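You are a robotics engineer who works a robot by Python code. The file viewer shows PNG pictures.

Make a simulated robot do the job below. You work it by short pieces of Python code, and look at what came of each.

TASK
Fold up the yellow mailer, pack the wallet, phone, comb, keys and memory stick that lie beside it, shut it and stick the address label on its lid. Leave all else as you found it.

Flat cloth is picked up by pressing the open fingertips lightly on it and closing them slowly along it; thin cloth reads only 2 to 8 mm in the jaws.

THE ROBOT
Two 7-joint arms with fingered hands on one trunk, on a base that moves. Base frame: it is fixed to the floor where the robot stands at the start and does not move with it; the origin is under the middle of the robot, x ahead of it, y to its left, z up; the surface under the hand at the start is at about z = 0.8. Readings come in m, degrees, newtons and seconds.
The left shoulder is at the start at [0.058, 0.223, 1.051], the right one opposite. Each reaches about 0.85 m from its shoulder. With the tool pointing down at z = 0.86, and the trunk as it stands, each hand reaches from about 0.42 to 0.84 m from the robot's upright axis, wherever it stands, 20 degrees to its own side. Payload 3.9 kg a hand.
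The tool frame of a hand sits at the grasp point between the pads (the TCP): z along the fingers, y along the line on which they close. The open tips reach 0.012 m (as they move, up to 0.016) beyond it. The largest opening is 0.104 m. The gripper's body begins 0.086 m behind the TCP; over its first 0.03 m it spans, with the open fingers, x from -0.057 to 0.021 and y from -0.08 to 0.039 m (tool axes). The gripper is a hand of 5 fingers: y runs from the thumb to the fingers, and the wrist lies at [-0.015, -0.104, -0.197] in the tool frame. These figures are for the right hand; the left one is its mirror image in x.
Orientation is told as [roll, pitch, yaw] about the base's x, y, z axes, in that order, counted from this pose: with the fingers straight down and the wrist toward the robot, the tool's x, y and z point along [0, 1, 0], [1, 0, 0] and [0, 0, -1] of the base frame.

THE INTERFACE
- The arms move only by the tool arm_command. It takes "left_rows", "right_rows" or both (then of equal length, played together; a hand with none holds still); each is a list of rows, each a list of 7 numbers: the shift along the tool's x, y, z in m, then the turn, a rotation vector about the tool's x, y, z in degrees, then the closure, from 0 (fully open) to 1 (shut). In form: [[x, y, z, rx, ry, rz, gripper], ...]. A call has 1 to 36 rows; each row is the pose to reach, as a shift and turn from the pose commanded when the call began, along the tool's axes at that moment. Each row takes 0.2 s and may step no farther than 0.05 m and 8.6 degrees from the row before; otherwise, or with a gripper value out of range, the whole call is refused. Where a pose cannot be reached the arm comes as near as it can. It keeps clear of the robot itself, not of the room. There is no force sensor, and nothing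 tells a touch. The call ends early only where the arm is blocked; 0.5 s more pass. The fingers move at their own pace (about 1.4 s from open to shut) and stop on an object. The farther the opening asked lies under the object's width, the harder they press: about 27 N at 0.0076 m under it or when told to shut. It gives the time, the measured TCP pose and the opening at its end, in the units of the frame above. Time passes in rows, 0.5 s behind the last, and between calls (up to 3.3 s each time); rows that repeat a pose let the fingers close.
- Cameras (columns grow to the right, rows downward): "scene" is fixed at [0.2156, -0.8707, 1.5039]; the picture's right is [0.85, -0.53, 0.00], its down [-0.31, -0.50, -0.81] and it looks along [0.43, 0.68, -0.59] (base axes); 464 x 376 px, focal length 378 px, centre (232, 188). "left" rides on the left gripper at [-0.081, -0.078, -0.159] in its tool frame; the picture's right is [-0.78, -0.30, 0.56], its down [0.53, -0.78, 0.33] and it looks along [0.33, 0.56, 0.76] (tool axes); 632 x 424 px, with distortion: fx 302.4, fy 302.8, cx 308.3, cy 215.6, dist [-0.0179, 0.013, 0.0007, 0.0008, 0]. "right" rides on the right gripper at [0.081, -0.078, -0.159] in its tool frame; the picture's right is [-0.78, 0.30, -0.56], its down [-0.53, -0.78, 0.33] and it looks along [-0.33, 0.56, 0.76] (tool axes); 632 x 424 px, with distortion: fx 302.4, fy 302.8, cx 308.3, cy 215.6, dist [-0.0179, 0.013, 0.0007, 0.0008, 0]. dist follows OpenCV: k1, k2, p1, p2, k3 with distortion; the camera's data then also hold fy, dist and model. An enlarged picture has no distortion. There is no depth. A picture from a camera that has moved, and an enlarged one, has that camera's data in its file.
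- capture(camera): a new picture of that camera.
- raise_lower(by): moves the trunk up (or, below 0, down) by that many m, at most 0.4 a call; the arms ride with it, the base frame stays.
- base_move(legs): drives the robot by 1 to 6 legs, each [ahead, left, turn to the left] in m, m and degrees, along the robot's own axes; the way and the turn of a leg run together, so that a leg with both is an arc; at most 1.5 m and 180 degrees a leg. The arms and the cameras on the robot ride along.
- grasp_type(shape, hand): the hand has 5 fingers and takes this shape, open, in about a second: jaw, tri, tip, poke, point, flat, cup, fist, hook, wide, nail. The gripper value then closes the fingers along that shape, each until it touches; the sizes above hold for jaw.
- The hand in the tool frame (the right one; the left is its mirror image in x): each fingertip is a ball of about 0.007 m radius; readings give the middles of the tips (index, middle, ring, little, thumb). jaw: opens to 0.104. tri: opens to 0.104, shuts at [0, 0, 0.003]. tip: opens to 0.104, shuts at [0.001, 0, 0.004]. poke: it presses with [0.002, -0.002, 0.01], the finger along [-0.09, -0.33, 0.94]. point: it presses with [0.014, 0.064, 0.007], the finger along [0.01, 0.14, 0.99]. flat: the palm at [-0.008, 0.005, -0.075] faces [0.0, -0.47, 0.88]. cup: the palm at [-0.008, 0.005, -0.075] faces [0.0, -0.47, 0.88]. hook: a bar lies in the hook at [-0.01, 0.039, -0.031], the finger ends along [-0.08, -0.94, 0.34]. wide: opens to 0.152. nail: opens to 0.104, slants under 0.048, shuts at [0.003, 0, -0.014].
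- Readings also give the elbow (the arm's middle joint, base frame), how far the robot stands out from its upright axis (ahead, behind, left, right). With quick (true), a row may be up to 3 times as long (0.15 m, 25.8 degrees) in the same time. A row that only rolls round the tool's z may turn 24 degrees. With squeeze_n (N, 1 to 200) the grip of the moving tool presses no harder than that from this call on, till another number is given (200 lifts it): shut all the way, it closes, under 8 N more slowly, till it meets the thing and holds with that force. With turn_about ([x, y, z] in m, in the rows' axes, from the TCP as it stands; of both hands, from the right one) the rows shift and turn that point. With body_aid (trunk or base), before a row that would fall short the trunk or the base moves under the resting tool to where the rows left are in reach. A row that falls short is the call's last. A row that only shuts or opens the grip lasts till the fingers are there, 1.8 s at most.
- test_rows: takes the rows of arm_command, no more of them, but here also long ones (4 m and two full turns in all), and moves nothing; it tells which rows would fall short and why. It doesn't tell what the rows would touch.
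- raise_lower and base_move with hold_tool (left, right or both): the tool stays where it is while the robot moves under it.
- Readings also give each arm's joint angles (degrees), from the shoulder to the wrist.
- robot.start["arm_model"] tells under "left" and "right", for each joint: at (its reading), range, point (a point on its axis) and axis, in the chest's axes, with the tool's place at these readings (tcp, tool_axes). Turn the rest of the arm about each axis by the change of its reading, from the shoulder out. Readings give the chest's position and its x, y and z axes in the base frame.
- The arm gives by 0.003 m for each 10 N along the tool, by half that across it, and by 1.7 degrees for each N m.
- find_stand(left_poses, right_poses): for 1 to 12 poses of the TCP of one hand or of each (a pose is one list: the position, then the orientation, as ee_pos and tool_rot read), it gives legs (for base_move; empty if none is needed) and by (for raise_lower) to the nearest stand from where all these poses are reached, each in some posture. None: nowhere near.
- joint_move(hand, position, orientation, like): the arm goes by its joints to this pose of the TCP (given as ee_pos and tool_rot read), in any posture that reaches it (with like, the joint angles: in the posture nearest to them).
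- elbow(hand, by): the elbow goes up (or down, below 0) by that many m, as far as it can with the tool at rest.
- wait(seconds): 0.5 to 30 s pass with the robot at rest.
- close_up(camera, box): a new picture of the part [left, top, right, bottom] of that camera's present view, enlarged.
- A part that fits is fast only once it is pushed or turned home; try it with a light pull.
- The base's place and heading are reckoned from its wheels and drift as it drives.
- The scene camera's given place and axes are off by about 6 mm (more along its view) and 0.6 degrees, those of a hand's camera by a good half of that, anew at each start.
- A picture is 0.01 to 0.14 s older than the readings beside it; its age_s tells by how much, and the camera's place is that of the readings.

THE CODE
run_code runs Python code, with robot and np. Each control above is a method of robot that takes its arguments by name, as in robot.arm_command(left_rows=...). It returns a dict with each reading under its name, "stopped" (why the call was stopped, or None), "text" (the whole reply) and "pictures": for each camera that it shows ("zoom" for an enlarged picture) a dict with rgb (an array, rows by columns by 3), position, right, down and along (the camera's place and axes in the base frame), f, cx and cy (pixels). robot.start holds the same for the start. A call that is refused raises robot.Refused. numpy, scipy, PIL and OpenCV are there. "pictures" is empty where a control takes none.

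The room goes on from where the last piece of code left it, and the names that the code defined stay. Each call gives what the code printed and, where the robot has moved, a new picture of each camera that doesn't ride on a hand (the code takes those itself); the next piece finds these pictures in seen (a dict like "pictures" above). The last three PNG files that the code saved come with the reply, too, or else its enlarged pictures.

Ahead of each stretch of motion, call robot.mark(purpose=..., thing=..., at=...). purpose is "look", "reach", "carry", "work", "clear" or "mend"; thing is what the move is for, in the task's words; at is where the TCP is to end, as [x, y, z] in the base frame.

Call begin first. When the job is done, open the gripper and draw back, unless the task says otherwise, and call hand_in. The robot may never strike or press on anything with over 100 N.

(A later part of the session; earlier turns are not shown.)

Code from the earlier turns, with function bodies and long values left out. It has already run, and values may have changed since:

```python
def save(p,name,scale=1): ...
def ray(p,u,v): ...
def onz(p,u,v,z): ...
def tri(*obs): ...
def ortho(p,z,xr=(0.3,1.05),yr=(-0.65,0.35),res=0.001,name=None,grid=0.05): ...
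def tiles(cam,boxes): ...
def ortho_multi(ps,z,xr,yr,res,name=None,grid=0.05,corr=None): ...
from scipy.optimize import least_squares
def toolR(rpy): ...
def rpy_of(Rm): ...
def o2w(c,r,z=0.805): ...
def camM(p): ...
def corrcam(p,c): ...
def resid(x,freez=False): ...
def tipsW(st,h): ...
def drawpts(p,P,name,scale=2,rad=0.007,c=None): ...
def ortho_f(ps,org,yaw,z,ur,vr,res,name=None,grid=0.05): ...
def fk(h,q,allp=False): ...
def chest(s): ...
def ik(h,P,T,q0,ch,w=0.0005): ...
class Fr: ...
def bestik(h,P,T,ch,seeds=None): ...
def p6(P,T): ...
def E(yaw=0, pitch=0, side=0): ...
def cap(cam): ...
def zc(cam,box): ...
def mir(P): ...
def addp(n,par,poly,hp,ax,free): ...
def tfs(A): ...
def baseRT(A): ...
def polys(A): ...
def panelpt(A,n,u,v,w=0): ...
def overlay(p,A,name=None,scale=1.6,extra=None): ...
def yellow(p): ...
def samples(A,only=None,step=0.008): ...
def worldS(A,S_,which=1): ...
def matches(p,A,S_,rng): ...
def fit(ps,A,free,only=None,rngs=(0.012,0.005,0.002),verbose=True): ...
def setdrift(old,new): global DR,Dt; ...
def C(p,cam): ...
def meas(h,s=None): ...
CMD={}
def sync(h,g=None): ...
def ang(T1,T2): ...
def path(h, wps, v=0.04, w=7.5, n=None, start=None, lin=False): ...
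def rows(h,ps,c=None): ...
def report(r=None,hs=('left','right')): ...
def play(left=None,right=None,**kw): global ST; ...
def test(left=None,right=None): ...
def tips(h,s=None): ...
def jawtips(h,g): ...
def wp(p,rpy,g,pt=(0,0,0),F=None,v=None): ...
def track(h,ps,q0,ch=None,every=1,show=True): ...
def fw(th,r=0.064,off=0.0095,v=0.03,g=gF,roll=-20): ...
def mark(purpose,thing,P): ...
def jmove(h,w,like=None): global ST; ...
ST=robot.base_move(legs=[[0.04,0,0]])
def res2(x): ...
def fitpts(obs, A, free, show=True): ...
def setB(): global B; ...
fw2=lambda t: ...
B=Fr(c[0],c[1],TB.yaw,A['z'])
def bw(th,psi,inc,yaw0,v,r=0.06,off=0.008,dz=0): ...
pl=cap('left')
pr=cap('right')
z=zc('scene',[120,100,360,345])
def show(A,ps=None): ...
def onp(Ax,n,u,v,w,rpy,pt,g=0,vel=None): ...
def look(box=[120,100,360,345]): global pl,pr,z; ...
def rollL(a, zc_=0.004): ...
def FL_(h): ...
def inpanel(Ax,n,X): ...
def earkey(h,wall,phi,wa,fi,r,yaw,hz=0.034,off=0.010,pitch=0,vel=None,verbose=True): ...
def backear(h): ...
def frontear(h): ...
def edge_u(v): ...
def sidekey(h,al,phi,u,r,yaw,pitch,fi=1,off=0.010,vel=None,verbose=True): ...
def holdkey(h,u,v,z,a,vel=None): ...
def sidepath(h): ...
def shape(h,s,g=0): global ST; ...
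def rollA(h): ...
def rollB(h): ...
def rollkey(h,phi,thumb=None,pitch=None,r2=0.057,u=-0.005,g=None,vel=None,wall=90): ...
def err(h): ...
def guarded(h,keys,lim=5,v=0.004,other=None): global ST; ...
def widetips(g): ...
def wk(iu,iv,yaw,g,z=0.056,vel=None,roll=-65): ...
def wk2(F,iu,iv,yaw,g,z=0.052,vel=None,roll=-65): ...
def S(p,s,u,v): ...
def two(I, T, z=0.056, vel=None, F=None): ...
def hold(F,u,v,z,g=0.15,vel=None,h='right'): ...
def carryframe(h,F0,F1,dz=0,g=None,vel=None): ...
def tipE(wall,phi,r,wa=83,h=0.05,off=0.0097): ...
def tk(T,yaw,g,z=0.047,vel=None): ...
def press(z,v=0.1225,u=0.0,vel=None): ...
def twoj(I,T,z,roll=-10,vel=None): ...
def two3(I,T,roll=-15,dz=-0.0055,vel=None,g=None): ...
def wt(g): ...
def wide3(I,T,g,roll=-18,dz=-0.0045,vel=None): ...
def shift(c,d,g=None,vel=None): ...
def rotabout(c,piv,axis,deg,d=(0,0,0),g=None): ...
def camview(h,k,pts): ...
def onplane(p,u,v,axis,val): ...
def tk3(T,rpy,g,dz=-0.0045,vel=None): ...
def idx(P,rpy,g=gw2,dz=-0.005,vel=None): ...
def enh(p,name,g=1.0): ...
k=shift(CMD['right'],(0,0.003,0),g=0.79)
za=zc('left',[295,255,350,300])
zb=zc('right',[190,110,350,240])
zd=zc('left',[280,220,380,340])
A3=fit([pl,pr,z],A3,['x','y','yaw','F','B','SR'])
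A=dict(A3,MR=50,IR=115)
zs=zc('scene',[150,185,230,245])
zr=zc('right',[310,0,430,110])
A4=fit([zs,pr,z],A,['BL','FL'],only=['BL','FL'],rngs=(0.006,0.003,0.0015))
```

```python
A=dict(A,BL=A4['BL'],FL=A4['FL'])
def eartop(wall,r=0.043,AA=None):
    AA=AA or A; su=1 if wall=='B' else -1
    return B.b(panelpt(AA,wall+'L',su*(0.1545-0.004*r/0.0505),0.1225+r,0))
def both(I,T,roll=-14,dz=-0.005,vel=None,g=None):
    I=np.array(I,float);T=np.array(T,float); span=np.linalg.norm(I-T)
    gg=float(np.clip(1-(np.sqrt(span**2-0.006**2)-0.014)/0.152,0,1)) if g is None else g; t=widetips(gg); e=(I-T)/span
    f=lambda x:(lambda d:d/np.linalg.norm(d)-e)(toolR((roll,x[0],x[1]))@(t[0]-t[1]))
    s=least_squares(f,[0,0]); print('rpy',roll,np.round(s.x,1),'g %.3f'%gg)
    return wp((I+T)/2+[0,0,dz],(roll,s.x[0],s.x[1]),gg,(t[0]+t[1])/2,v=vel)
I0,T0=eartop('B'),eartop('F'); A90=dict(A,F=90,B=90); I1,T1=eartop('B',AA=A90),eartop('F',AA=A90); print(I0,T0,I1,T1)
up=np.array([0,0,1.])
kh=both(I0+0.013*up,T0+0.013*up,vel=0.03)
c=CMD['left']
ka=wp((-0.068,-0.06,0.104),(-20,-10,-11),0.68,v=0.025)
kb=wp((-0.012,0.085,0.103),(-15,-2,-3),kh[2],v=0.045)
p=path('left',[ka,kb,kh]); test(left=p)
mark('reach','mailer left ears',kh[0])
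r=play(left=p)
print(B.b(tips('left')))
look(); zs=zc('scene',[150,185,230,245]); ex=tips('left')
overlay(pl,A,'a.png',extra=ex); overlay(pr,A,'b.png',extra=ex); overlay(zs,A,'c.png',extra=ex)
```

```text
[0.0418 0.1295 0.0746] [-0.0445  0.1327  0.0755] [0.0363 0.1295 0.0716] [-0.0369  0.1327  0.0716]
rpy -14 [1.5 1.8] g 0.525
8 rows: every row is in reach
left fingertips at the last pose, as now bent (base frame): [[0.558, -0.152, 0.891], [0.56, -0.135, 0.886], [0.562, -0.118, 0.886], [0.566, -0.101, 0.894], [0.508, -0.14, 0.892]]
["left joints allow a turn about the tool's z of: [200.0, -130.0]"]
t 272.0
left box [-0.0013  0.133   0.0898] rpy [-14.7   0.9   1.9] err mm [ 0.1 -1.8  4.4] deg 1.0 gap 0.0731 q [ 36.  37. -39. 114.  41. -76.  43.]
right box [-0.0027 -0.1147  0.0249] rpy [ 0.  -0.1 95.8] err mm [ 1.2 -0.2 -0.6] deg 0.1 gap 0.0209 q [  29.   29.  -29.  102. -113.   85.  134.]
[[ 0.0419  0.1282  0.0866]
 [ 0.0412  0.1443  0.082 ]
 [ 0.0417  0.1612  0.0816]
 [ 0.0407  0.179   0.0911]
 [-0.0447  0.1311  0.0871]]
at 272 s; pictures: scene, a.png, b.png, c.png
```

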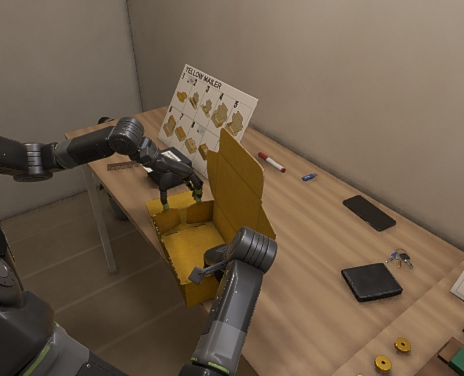

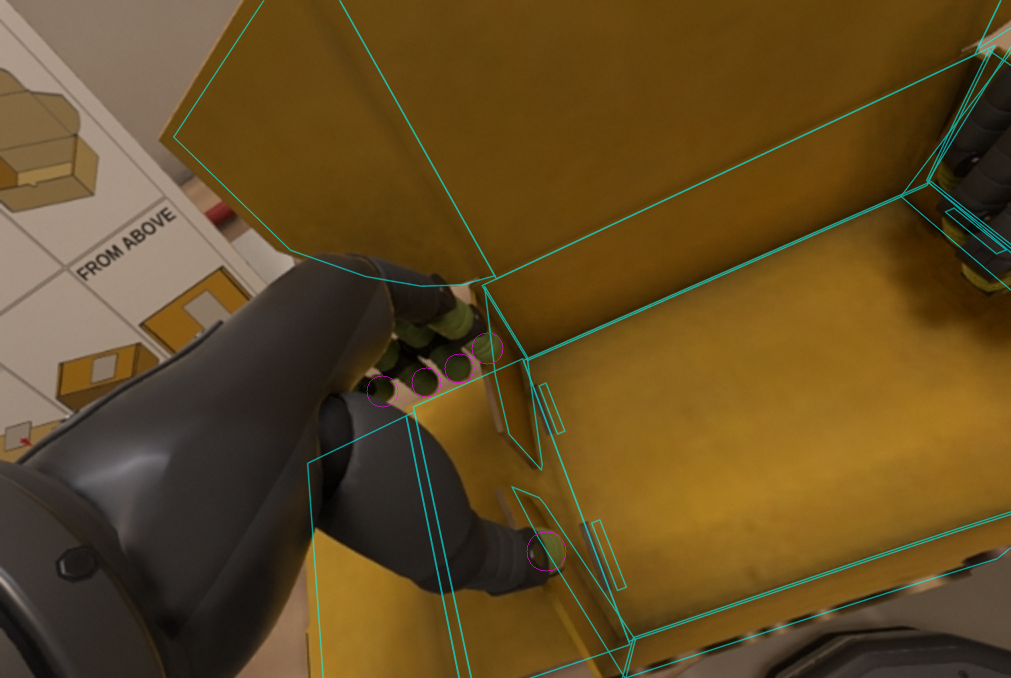

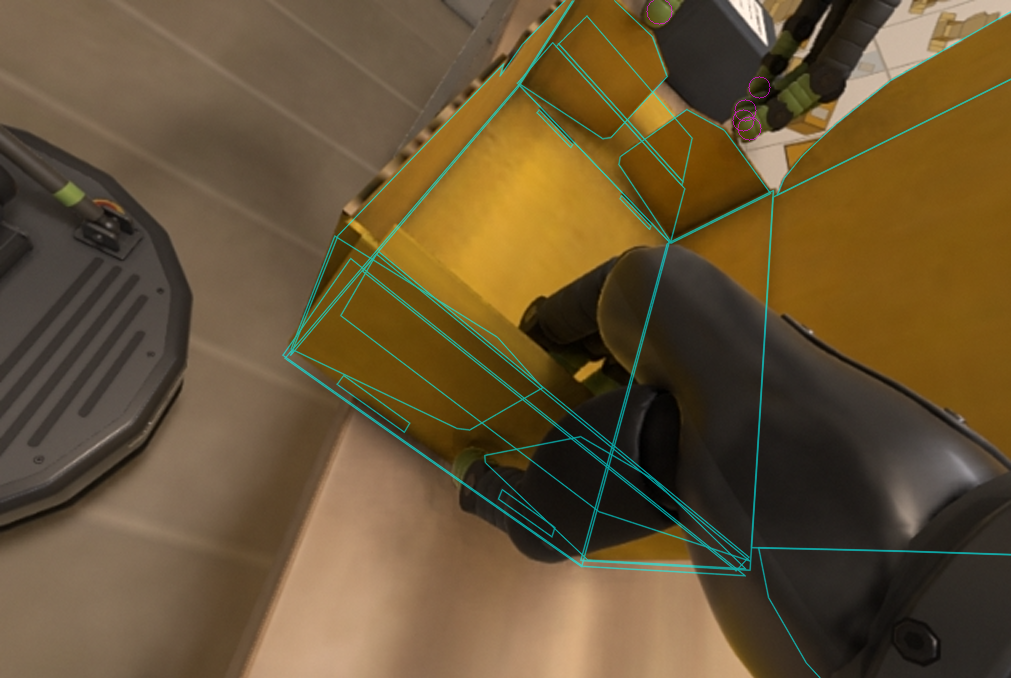

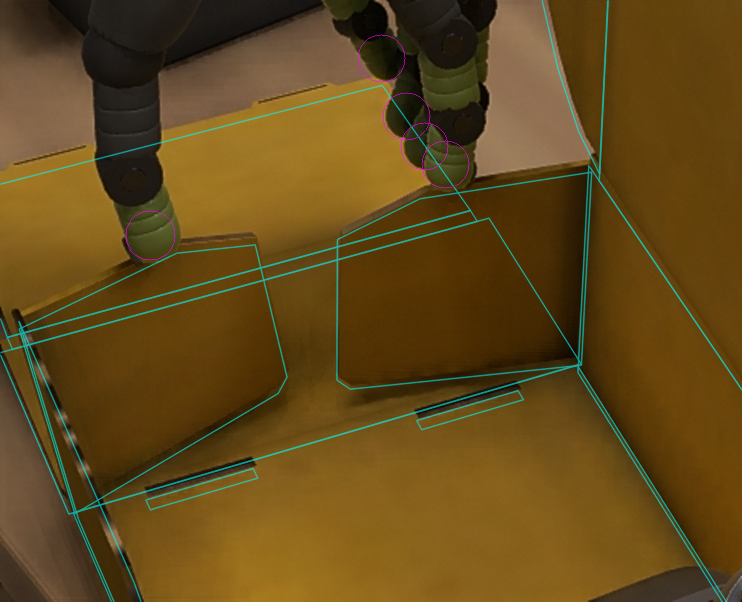

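```python
A5=fit([pl,pr,z,zs],A,['x','y','yaw','F','B'])
A5=fit([pl,pr,z,zs],A5,['x','y','yaw','F','B','BL','FL','SR'],rngs=(0.006,0.003,0.0015))
A=A5; setB(); report()
print(eartop('B'),eartop('F')); print(B.b(tips('left'))); print(B.b(tips('right')))
zl=zc('left',[270,190,400,400]); overlay(zl,A,'a.png',extra=tips('left')); overlay(pr,A,'b.png',extra=tips('right')); 
zr=zc('left',[540,10,632,200]); enh(zr,'c.png',0.7)
```

```text
{'x': 0.5162, 'y': -0.2703, 'yaw': -8.2296, 'F': 83.3138, 'B': 84.6331} n 365 med mm 0.68
{'x': 0.5165, 'y': -0.2701, 'yaw': -8.2505, 'F': 82.8199, 'B': 84.6986, 'BL': 83.0474, 'FL': 79.378, 'SR': 88.2713} n 363 med mm 0.55
left box [-0.0021  0.1269  0.0898] rpy [-14.7   0.9   2.2] err mm [ 0.1 -1.8  4.4] deg 1.0 gap 0.0731 q [ 36.  37. -39. 114.  41. -76.  43.]
right box [-0.0026 -0.1208  0.0249] rpy [ 0.  -0.1 96.1] err mm [ 1.2 -0.1 -0.6] deg 0.1 gap 0.0209 q [  29.   29.  -29.  102. -113.   85.  134.]
[0.0428 0.1269 0.0752] [-0.0457  0.1296  0.0763]
[[ 0.041   0.1223  0.0866]
 [ 0.0403  0.1383  0.082 ]
 [ 0.0407  0.1552  0.0816]
 [ 0.0397  0.1731  0.0911]
 [-0.0455  0.1248  0.0871]]
[[-0.0101 -0.1045  0.0212]
 [ 0.0071 -0.1025  0.0213]
 [ 0.0229 -0.1043  0.0245]
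 [ 0.0371 -0.1004  0.038 ]
 [-0.0009 -0.135   0.0231]]
at 272 s; pictures: a.png, b.png, c.png
```

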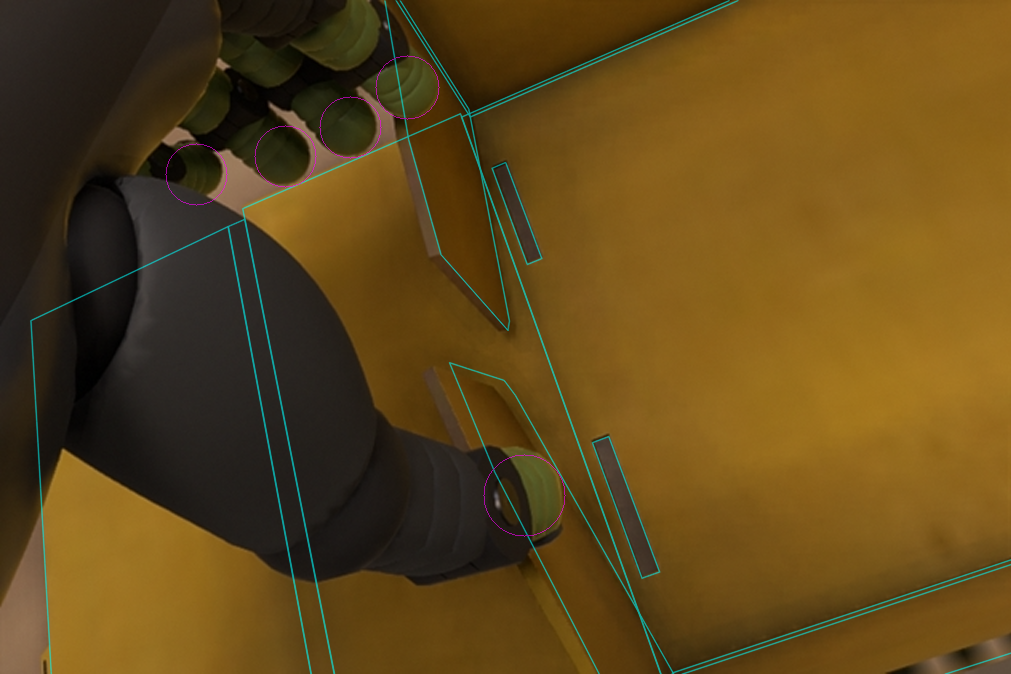

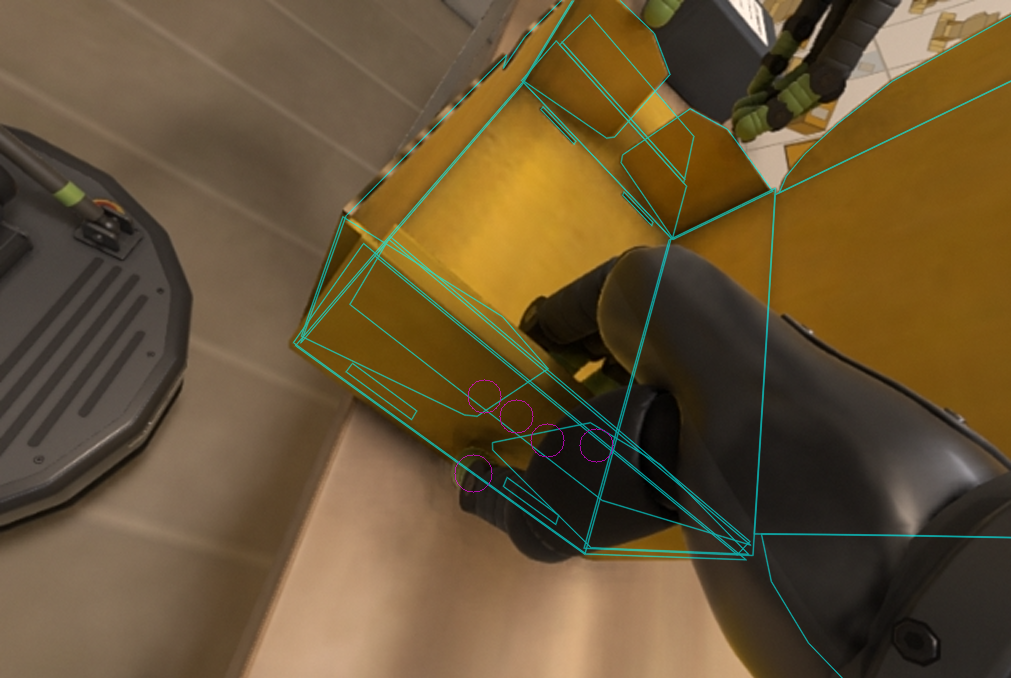

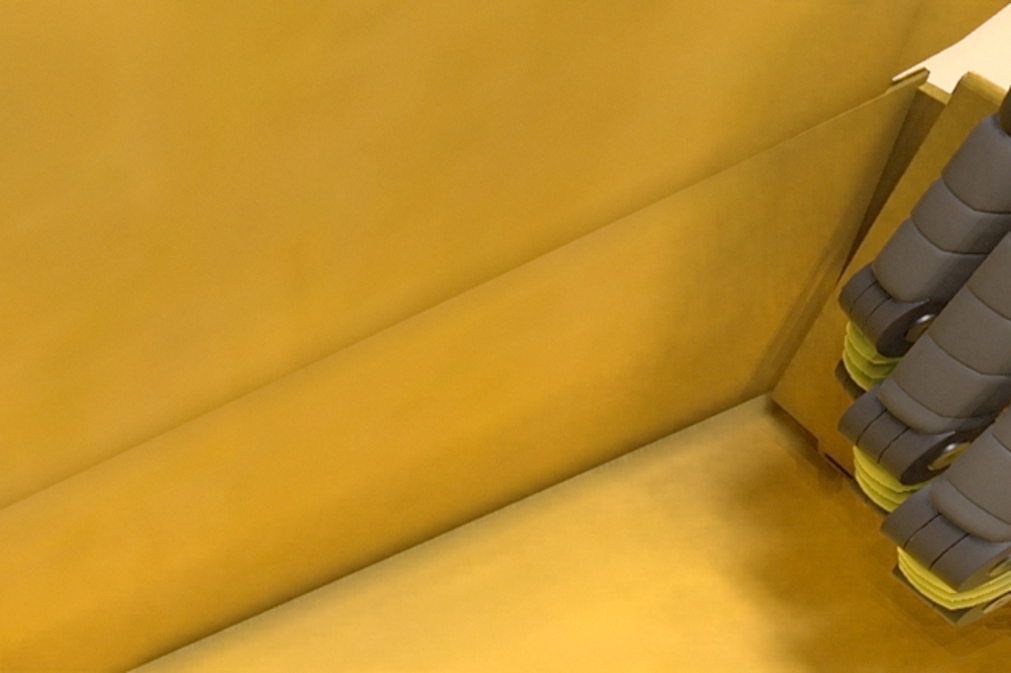

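```python
def bz(p,u,v,zz,s=1.6): return B.b(onz(p,u/s,v/s,A['z']+zz))
Kb=bz(zl,403,138,0.0752); F1=bz(zl,527,555,0.076); F2=bz(zl,588,670,0.076); print(Kb,F1,F2)
Ih=np.array([0.0425,Kb[1]-(0.0425-Kb[0])*np.tan(np.radians(9)),0.0752]); 
Th=np.array([-0.0455,F1[1]+(-0.0455-F1[0])*(F2[1]-F1[1])/(F2[0]-F1[0]),0.0763]); print(Ih,Th)
```

```text
[0.0361 0.1289 0.0752] [-0.0533  0.1299  0.076 ] [-0.0727  0.1257  0.076 ]
[0.0425 0.1278 0.0752] [-0.0455  0.1315  0.0763]
at 272 s; pictures: none, as the robot has not moved
```

```python
dv=np.array([0,0.0015,0]); I1=np.array([0.0363,Ih[1],0.0716]); T1=np.array([-0.0369,Th[1],0.0716])
k1=both(Ih+dv+0.0085*up,Th+dv+0.0085*up,vel=0.006,g=CMD['left'][2])
k2=both(Ih+dv+0.002*up,Th+dv+0.002*up,vel=0.004,g=CMD['left'][2])
k3=both(I1+dv+0.0005*up,T1+dv+0.0005*up,vel=0.0014)
mark('work','mailer left ears',k3[0])
r=play(left=path('left',[k1,k2,k3],lin=True))
print(B.b(tips('left')))
look(); zs=zc('scene',[150,185,230,245]); ex=tips('left')
A5=fit([pl,pr,z],dict(A,F=88,B=89),['x','y','yaw','F','B'])
overlay(pl,A5,'a.png',extra=ex); overlay(pr,A5,'b.png',extra=ex); overlay(zs,A5,'c.png',extra=ex)
```

```text
rpy -14 [1.7 1.5] g 0.525
rpy -14 [1.7 1.5] g 0.525
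rpy -14 [1.1 1.7] g 0.612
["left joints allow a turn about the tool's z of: [200.0, -130.0]"]
t 274.1
left box [0.0008 0.1359 0.0751] rpy [-14.9   0.7   1.7] err mm [1.2 1.  5.6] deg 1.0 gap 0.0579 q [ 35.  38. -39. 112.  41. -73.  41.]
right box [-0.002  -0.1205  0.0264] rpy [ 0.  -0.1 96.1] err mm [1.7 0.1 0.9] deg 0.1 gap 0.0239 q [  29.   29.  -29.  102. -113.   85.  134.]
[[ 0.0382  0.1305  0.0724]
 [ 0.0363  0.1463  0.0677]
 [ 0.0369  0.1643  0.0676]
 [ 0.0388  0.1807  0.0751]
 [-0.0365  0.1338  0.0719]]
{'x': 0.5077, 'y': -0.2757, 'yaw': -3.9542, 'F': 85.5933, 'B': 84.4258} n 221 med mm 0.71
at 274 s; pictures: scene, a.png, b.png, c.png
```

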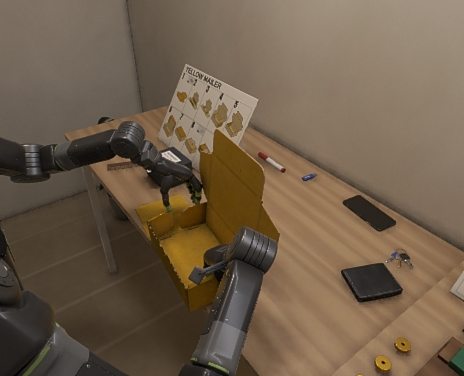

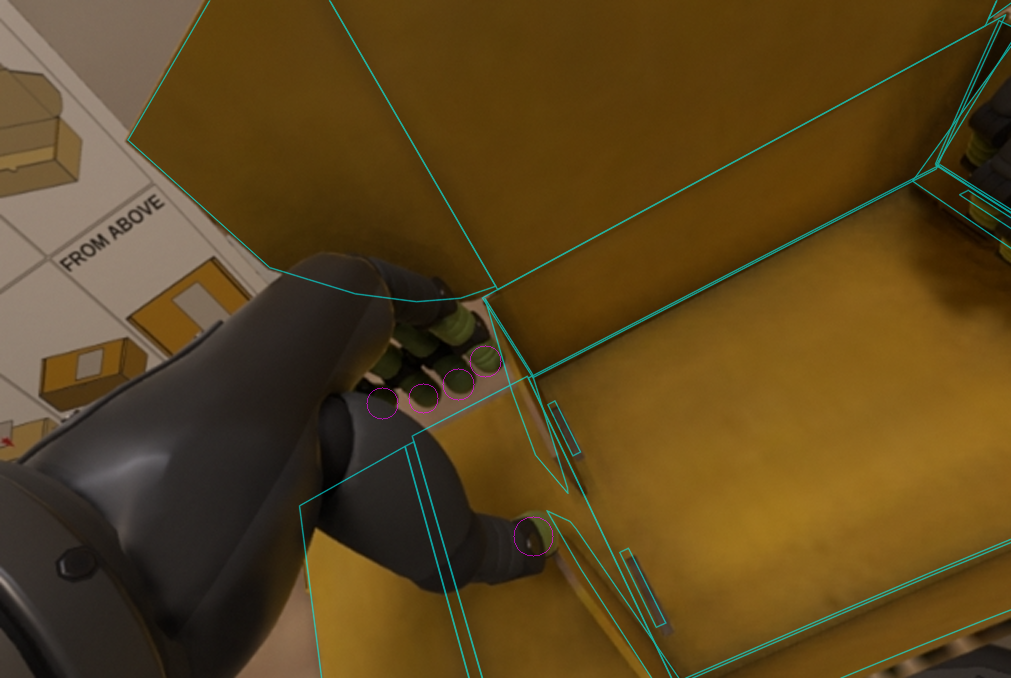

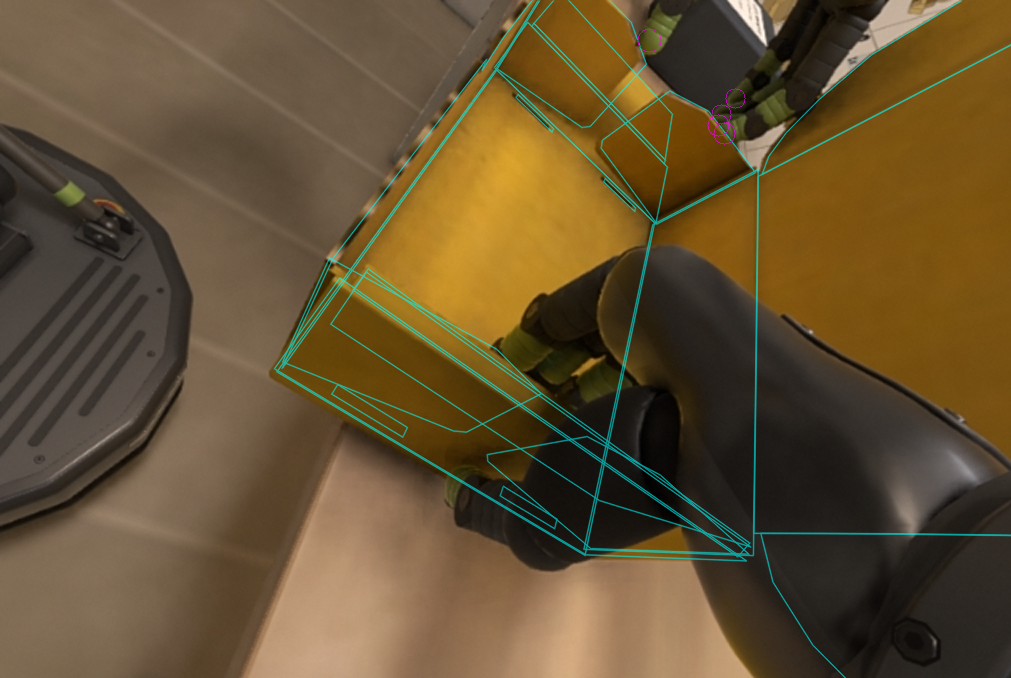

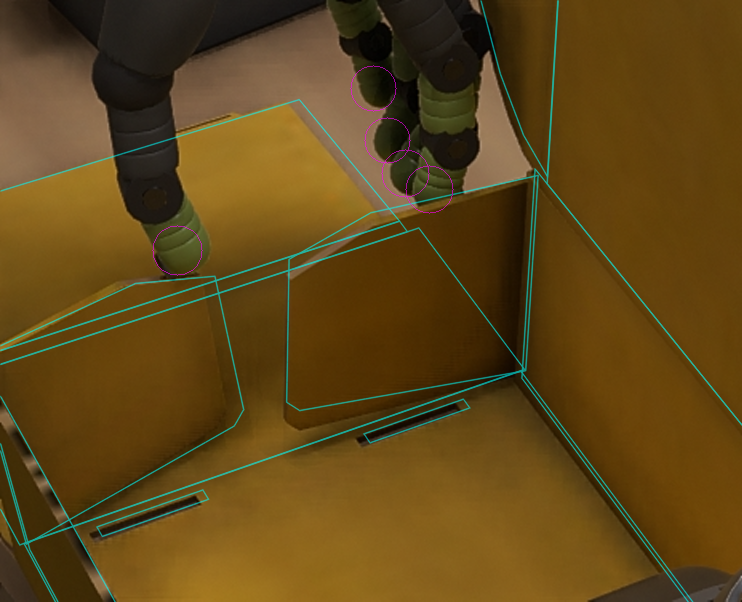

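```python
A5=fit([pl,pr,z,zs],dict(A5,BL=90,FL=80),['x','y','yaw','F','B','BL','FL'])
A5=fit([pl,pr,z,zs],A5,['x','y','yaw','F','B','BL','FL','SR'],rngs=(0.006,0.003,0.0015))
A=A5; setB(); report(); print(B.b(tips('left'))); print(B.b(tips('right')),ST['right_fingertips'])
show(A)
```

```text
{'x': 0.5056, 'y': -0.2762, 'yaw': -3.3341, 'F': 86.6844, 'B': 83.9515, 'BL': 89.1007, 'FL': 75.6524} n 350 med mm 0.66
{'x': 0.5054, 'y': -0.2762, 'yaw': -3.4296, 'F': 86.9904, 'B': 83.7862, 'BL': 89.1164, 'FL': 75.3109, 'SR': 86.522} n 346 med mm 0.62
left box [0.0229 0.1421 0.0751] rpy [-14.9   0.7  -3.2] err mm [1.2 0.9 5.6] deg 1.0 gap 0.0579 q [ 35.  38. -39. 112.  41. -73.  41.]
right box [-0.0014 -0.1132  0.0264] rpy [ 0.  -0.1 91.2] err mm [ 1.7 -0.   0.9] deg 0.1 gap 0.0239 q [  29.   29.  -29.  102. -113.   85.  134.]
[[ 0.0598  0.1335  0.0724]
 [ 0.0592  0.1494  0.0677]
 [ 0.0613  0.1673  0.0676]
 [ 0.0646  0.1835  0.0751]
 [-0.0144  0.1431  0.0719]]
[[-0.0078 -0.0958  0.022 ]
 [ 0.0096 -0.0945  0.0235]
 [ 0.026  -0.0932  0.0267]
 [ 0.0396 -0.0911  0.0382]
 [-0.0014 -0.1328  0.0234]] [[0.006, 0.0176, 0.0044], [-0.0114, 0.0185, 0.0029], [-0.0279, 0.0194, -0.0003], [-0.0415, 0.0213, -0.0118], [0.0004, -0.0196, 0.003]]
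at 274 s; pictures: a.png, b.png, c.png
```

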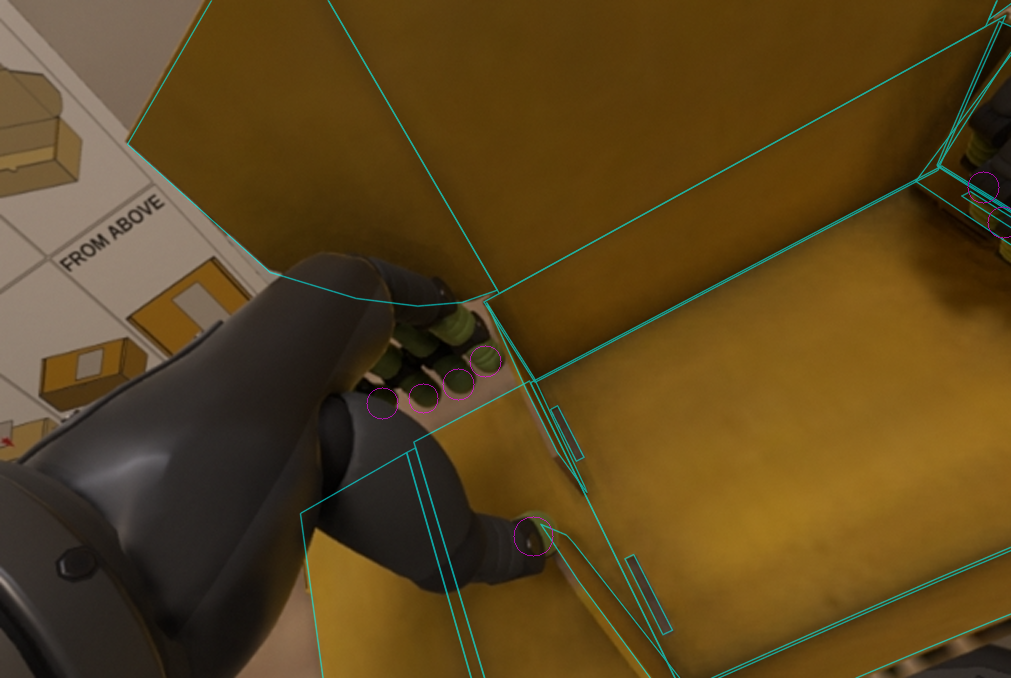

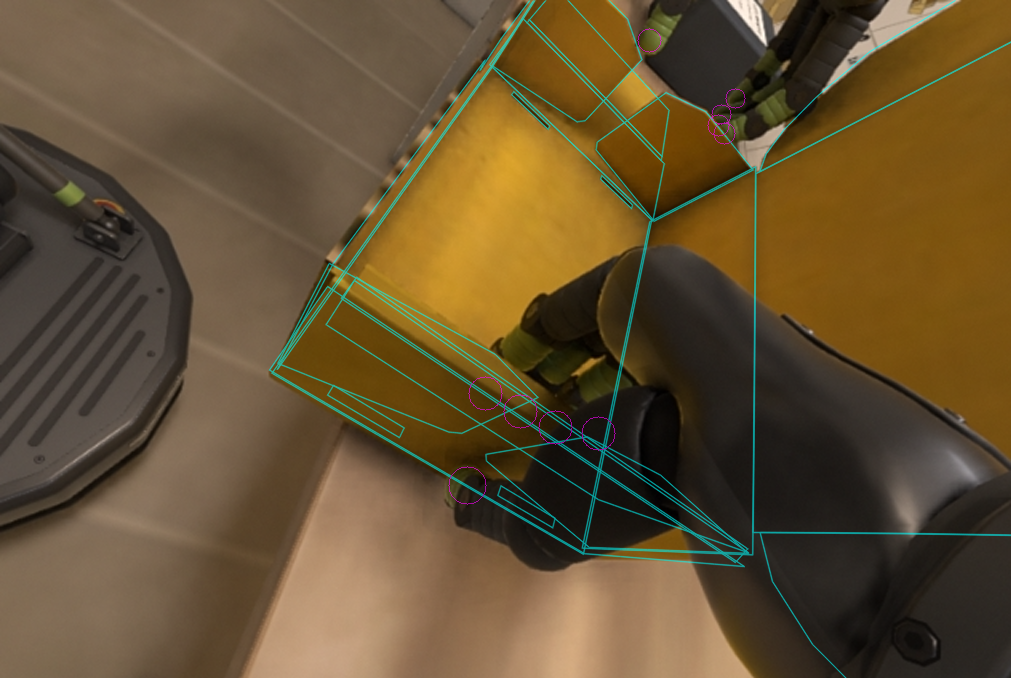

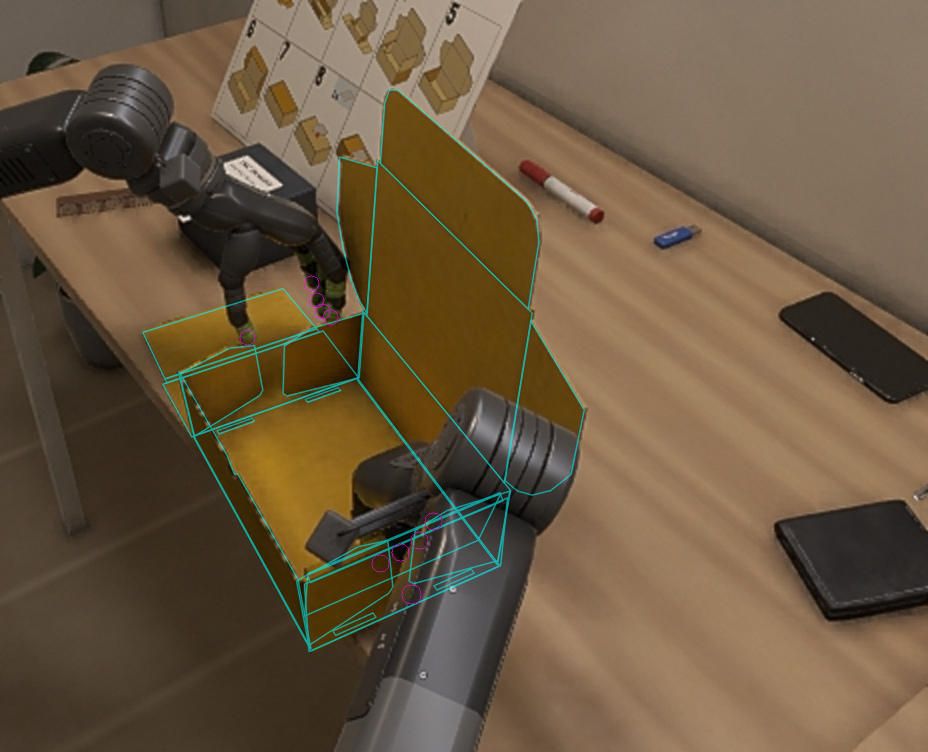

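```python
zb=zc('right',[195,145,255,195]); save(zb,'a.png'); print(zb['f'],B.b(zb['position']))
zl=zc('left',[290,280,400,400]); save(zl,'b.png')
zs=zc('scene',[150,150,230,230]); save(zs,'c.png')
```

```text
2536.2 [-0.0793 -0.1899  0.1787]
at 274 s; pictures: a.png, b.png, c.png
```

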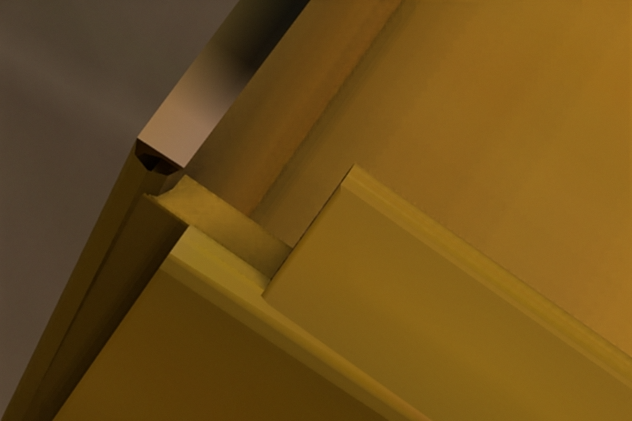

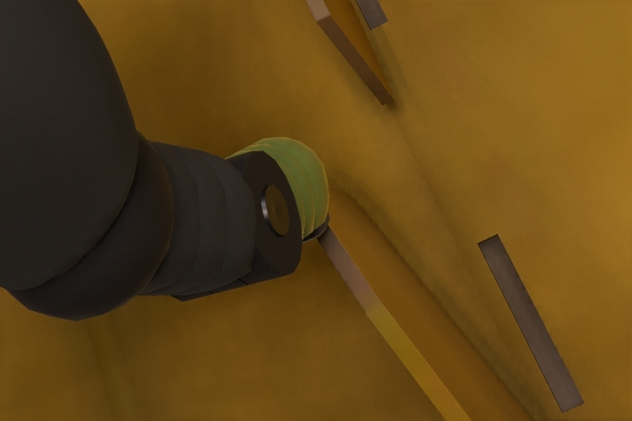

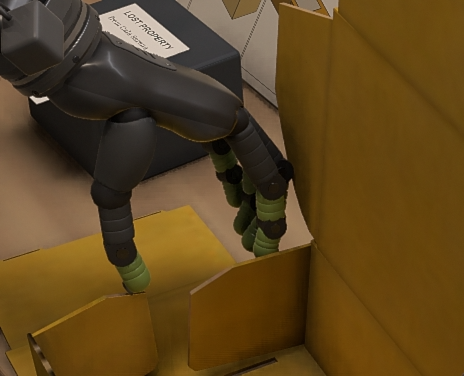

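```python
def earpt(wall,r,h,AA=None):
    AA=AA or A; su=1 if wall=='B' else -1
    return B.b(panelpt(AA,wall+'L',su*(0.0787+h),0.1225+r,0))
Ar=dict(A,F=83.5)
E=earpt('F',0.052,0.047,Ar); print(E)
gE=1-0.030/0.152
ka=wp((0.012,0.142,0.090),(-14,0,-6),0.66,v=0.02)
kb=wp((-0.022,0.138,0.094),(-8,0,-45),gE,v=0.03)
kc=wp((E[0],E[1],0.088),(0,0,-76),gE,v=0.03)
kd=wp((E[0],E[1],E[2]-0.002),(0,0,-76),gE,v=0.025)
def rot_local(rp):  # roll about the hand's own y, then yaw
    return rp
p=path('left',[ka,kb,kc,kd]); test(left=p); track('left',p,ST['left_joint angles'],every=5)
for k in p: print(np.round(B.b(k[0]+jawtips('left',0)[[0,3,4]]*[1,(0.152*(1-k[2])/2+0.007)/0.059,1]@k[1].T),3).tolist())
```

```text
[-0.0338  0.1349  0.0516]
13 rows: every row is in reach
left fingertips at the last pose, as now bent (base frame): [[0.482, -0.177, 0.854], [0.498, -0.173, 0.854], [0.515, -0.171, 0.858], [0.529, -0.17, 0.87], [0.474, -0.102, 0.854]]
0 [ 35.  39. -38. 115.  43. -75.  40.] err 0.000 0.0 margin 29 elbow [-0.31  0.39  0.18] wrist [-0.08  0.21  0.28]
5 [ 39.  44. -40. 112.  66. -71.   3.] err 0.000 0.0 margin 32 elbow [-0.31  0.41  0.2 ] wrist [-0.07  0.24  0.29]
10 [ 44.  42. -44. 106.  81. -77. -35.] err 0.000 0.0 margin 38 elbow [-0.29  0.41  0.21] wrist [-0.05  0.24  0.29]
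12 [ 41.  41. -45. 103.  79. -74. -41.] err 0.000 0.0 margin 41 elbow [-0.3   0.4   0.19] wrist [-0.04  0.24  0.25]
[[0.046, 0.132, 0.087], [0.05, 0.185, 0.097], [-0.02, 0.145, 0.087]]
[[0.036, 0.129, 0.09], [0.045, 0.181, 0.1], [-0.025, 0.147, 0.089]]
[[0.025, 0.125, 0.091], [0.041, 0.176, 0.102], [-0.029, 0.15, 0.09]]
[[0.015, 0.123, 0.092], [0.036, 0.17, 0.104], [-0.033, 0.152, 0.091]]
[[0.005, 0.12, 0.092], [0.032, 0.165, 0.105], [-0.036, 0.153, 0.092]]
[[-0.004, 0.119, 0.092], [0.028, 0.159, 0.106], [-0.037, 0.154, 0.092]]
[[-0.012, 0.118, 0.092], [0.025, 0.154, 0.107], [-0.038, 0.154, 0.092]]
[[-0.018, 0.116, 0.091], [0.022, 0.147, 0.108], [-0.04, 0.155, 0.092]]
[[-0.024, 0.114, 0.09], [0.019, 0.14, 0.109], [-0.041, 0.155, 0.091]]
[[-0.029, 0.113, 0.089], [0.016, 0.133, 0.109], [-0.041, 0.156, 0.089]]
[[-0.033, 0.112, 0.086], [0.014, 0.127, 0.108], [-0.04, 0.156, 0.087]]
[[-0.034, 0.112, 0.076], [0.013, 0.125, 0.098], [-0.039, 0.157, 0.077]]
[[-0.034, 0.112, 0.047], [0.013, 0.125, 0.069], [-0.039, 0.157, 0.048]]
at 274 s; pictures: scene
```

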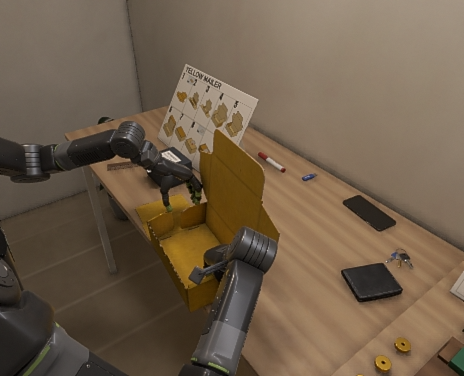

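```python
kb=wp((-0.022,0.138,0.095),(-8,0,-48),gE,v=0.03)
kc=wp((-0.034,0.1295,0.088),(0,0,-88),gE,v=0.03)
kd=wp((-0.034,0.1295,0.047),(0,0,-88),gE,v=0.025)
p=path('left',[ka,kb,kc,kd])
mark('reach','mailer front left ear',kd[0])
r=play(left=p,right=[CMD['right']],squeeze_n=200)
print(B.b(tips('left'))); print(ST['right_fingertips'])
look(); zs=zc('scene',[150,185,230,245])
A5=fit([pl,pr,z,zs],dict(A,F=84.5,BL=83),['x','y','yaw','F','B','BL','FL'])
show(A5)
```

```text
["left joints allow a turn about the tool's z of: [140.0, -130.0]", "right joints allow a turn about the tool's z of: [50.0, -330.0]"]
t 277.6
left box [-0.0327  0.1296  0.0507] rpy [ -0.   -1.  -87.9] err mm [1.3 0.1 3.7] deg 1.0 gap 0.0305 q [ 44.  39. -47.  98.  86. -79. -54.]
right box [-0.0014 -0.1128  0.0263] rpy [ 0.  -0.1 91.2] err mm [1.8 0.4 0.8] deg 0.1 gap 0.0229 q [  29.   29.  -29.  102. -113.   85.  134.]
[[-0.0379  0.1072  0.0474]
 [-0.0207  0.1085  0.0474]
 [-0.0044  0.1087  0.0515]
 [ 0.0102  0.107   0.063 ]
 [-0.0338  0.1531  0.0468]]
[[0.006, 0.0176, 0.0044], [-0.0114, 0.0185, 0.0029], [-0.0279, 0.0194, -0.0003], [-0.0415, 0.0213, -0.0118], [0.0002, -0.0195, 0.0026]]
{'x': 0.5044, 'y': -0.276, 'yaw': -3.4876, 'F': 83.2419, 'B': 83.5774, 'BL': 82.3045, 'FL': 74.1277} n 314 med mm 0.78
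at 278 s; pictures: scene, a.png, b.png, c.png
```

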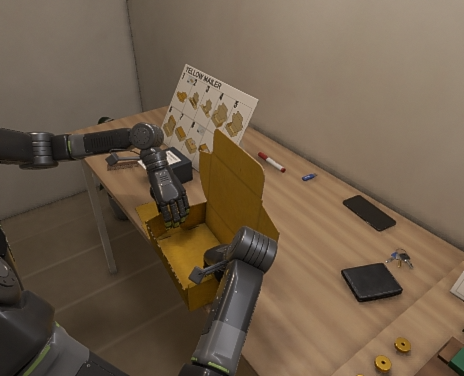

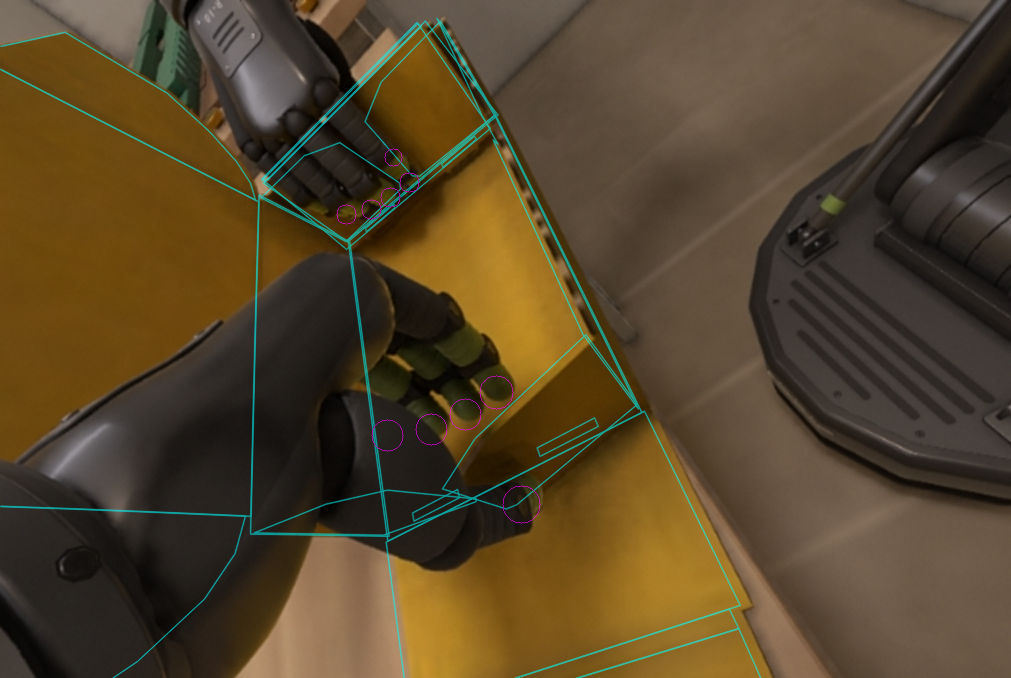

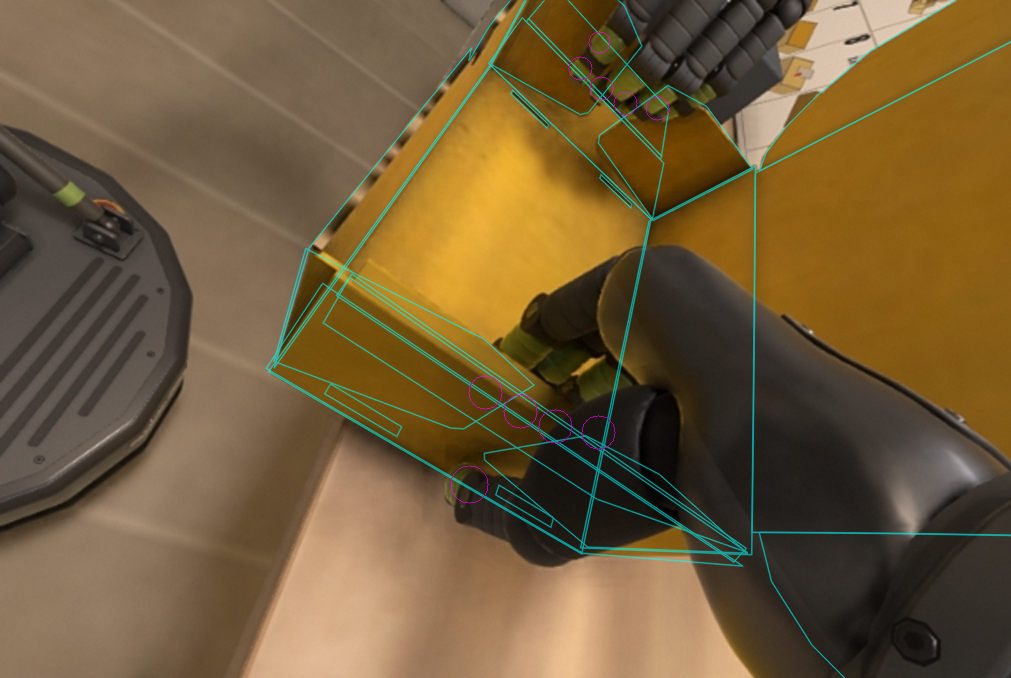

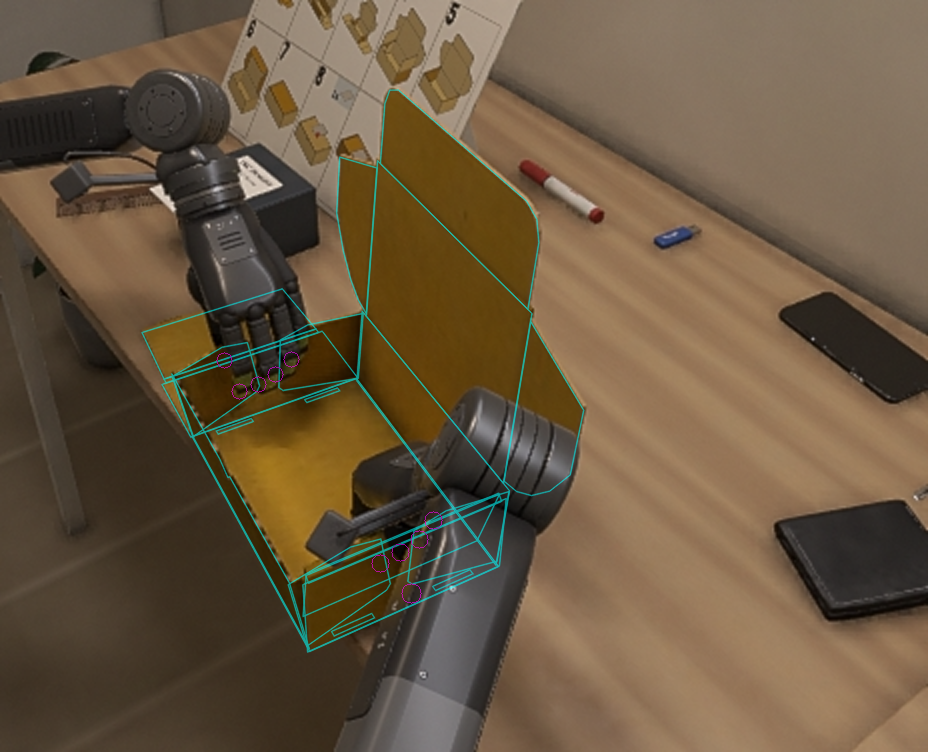

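```python
A=A5; setB()
c=CMD['left']; kc=(c[0],c[1],1.0)
piv=B.w((-0.0787,0,-0.0008-0.0037))
kr=rotabout(kc,piv,(0,1,0),6.8,d=(0,0,-0.0005))+(0.003,)
mark('work','mailer front left ear',kr[0])
p=[kc]*3+path('left',[kr],start=kc,w=2.5)
r=play(left=p,right=[CMD['right']])
print(B.b(tips('left')))
look(); zs=zc('scene',[150,185,230,245])
A5=fit([pl,pr,z,zs],dict(A,F=89,FL=84),['x','y','yaw','F','B','BL','FL'])
overlay(pl,A5,'a.png')
zb=zc('right',[195,145,255,195]); save(zb,'b.png')
zl=zc('left',[150,0,330,170]); save(zl,'c.png')
```

```text
["left joints allow a turn about the tool's z of: [130.0, -200.0]", "right joints allow a turn about the tool's z of: [50.0, -330.0]"]
t 280.4
left box [-0.0259  0.1298  0.0449] rpy [ -6.3  -0.8 -88.3] err mm [1.5 0.4 4.2] deg 1.2 gap 0.0 q [ 46.  36. -48.  90.  89. -83. -55.]
right box [-0.0002 -0.1131  0.0262] rpy [ 0.  -0.1 91.3] err mm [1.9 0.2 0.7] deg 0.1 gap 0.0251 q [  29.   29.  -29.  102. -113.   85.  134.]
[[-0.0318  0.1222  0.0418]
 [-0.012   0.1246  0.0393]
 [ 0.0011  0.131   0.0416]
 [ 0.0172  0.1297  0.0526]
 [-0.0267  0.136   0.0419]]
{'x': 0.5037, 'y': -0.277, 'yaw': -3.6586, 'F': 90.2935, 'B': 83.408, 'BL': 70.6378, 'FL': 86.7172} n 353 med mm 0.80
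at 280 s; pictures: scene, a.png, b.png, c.png
```

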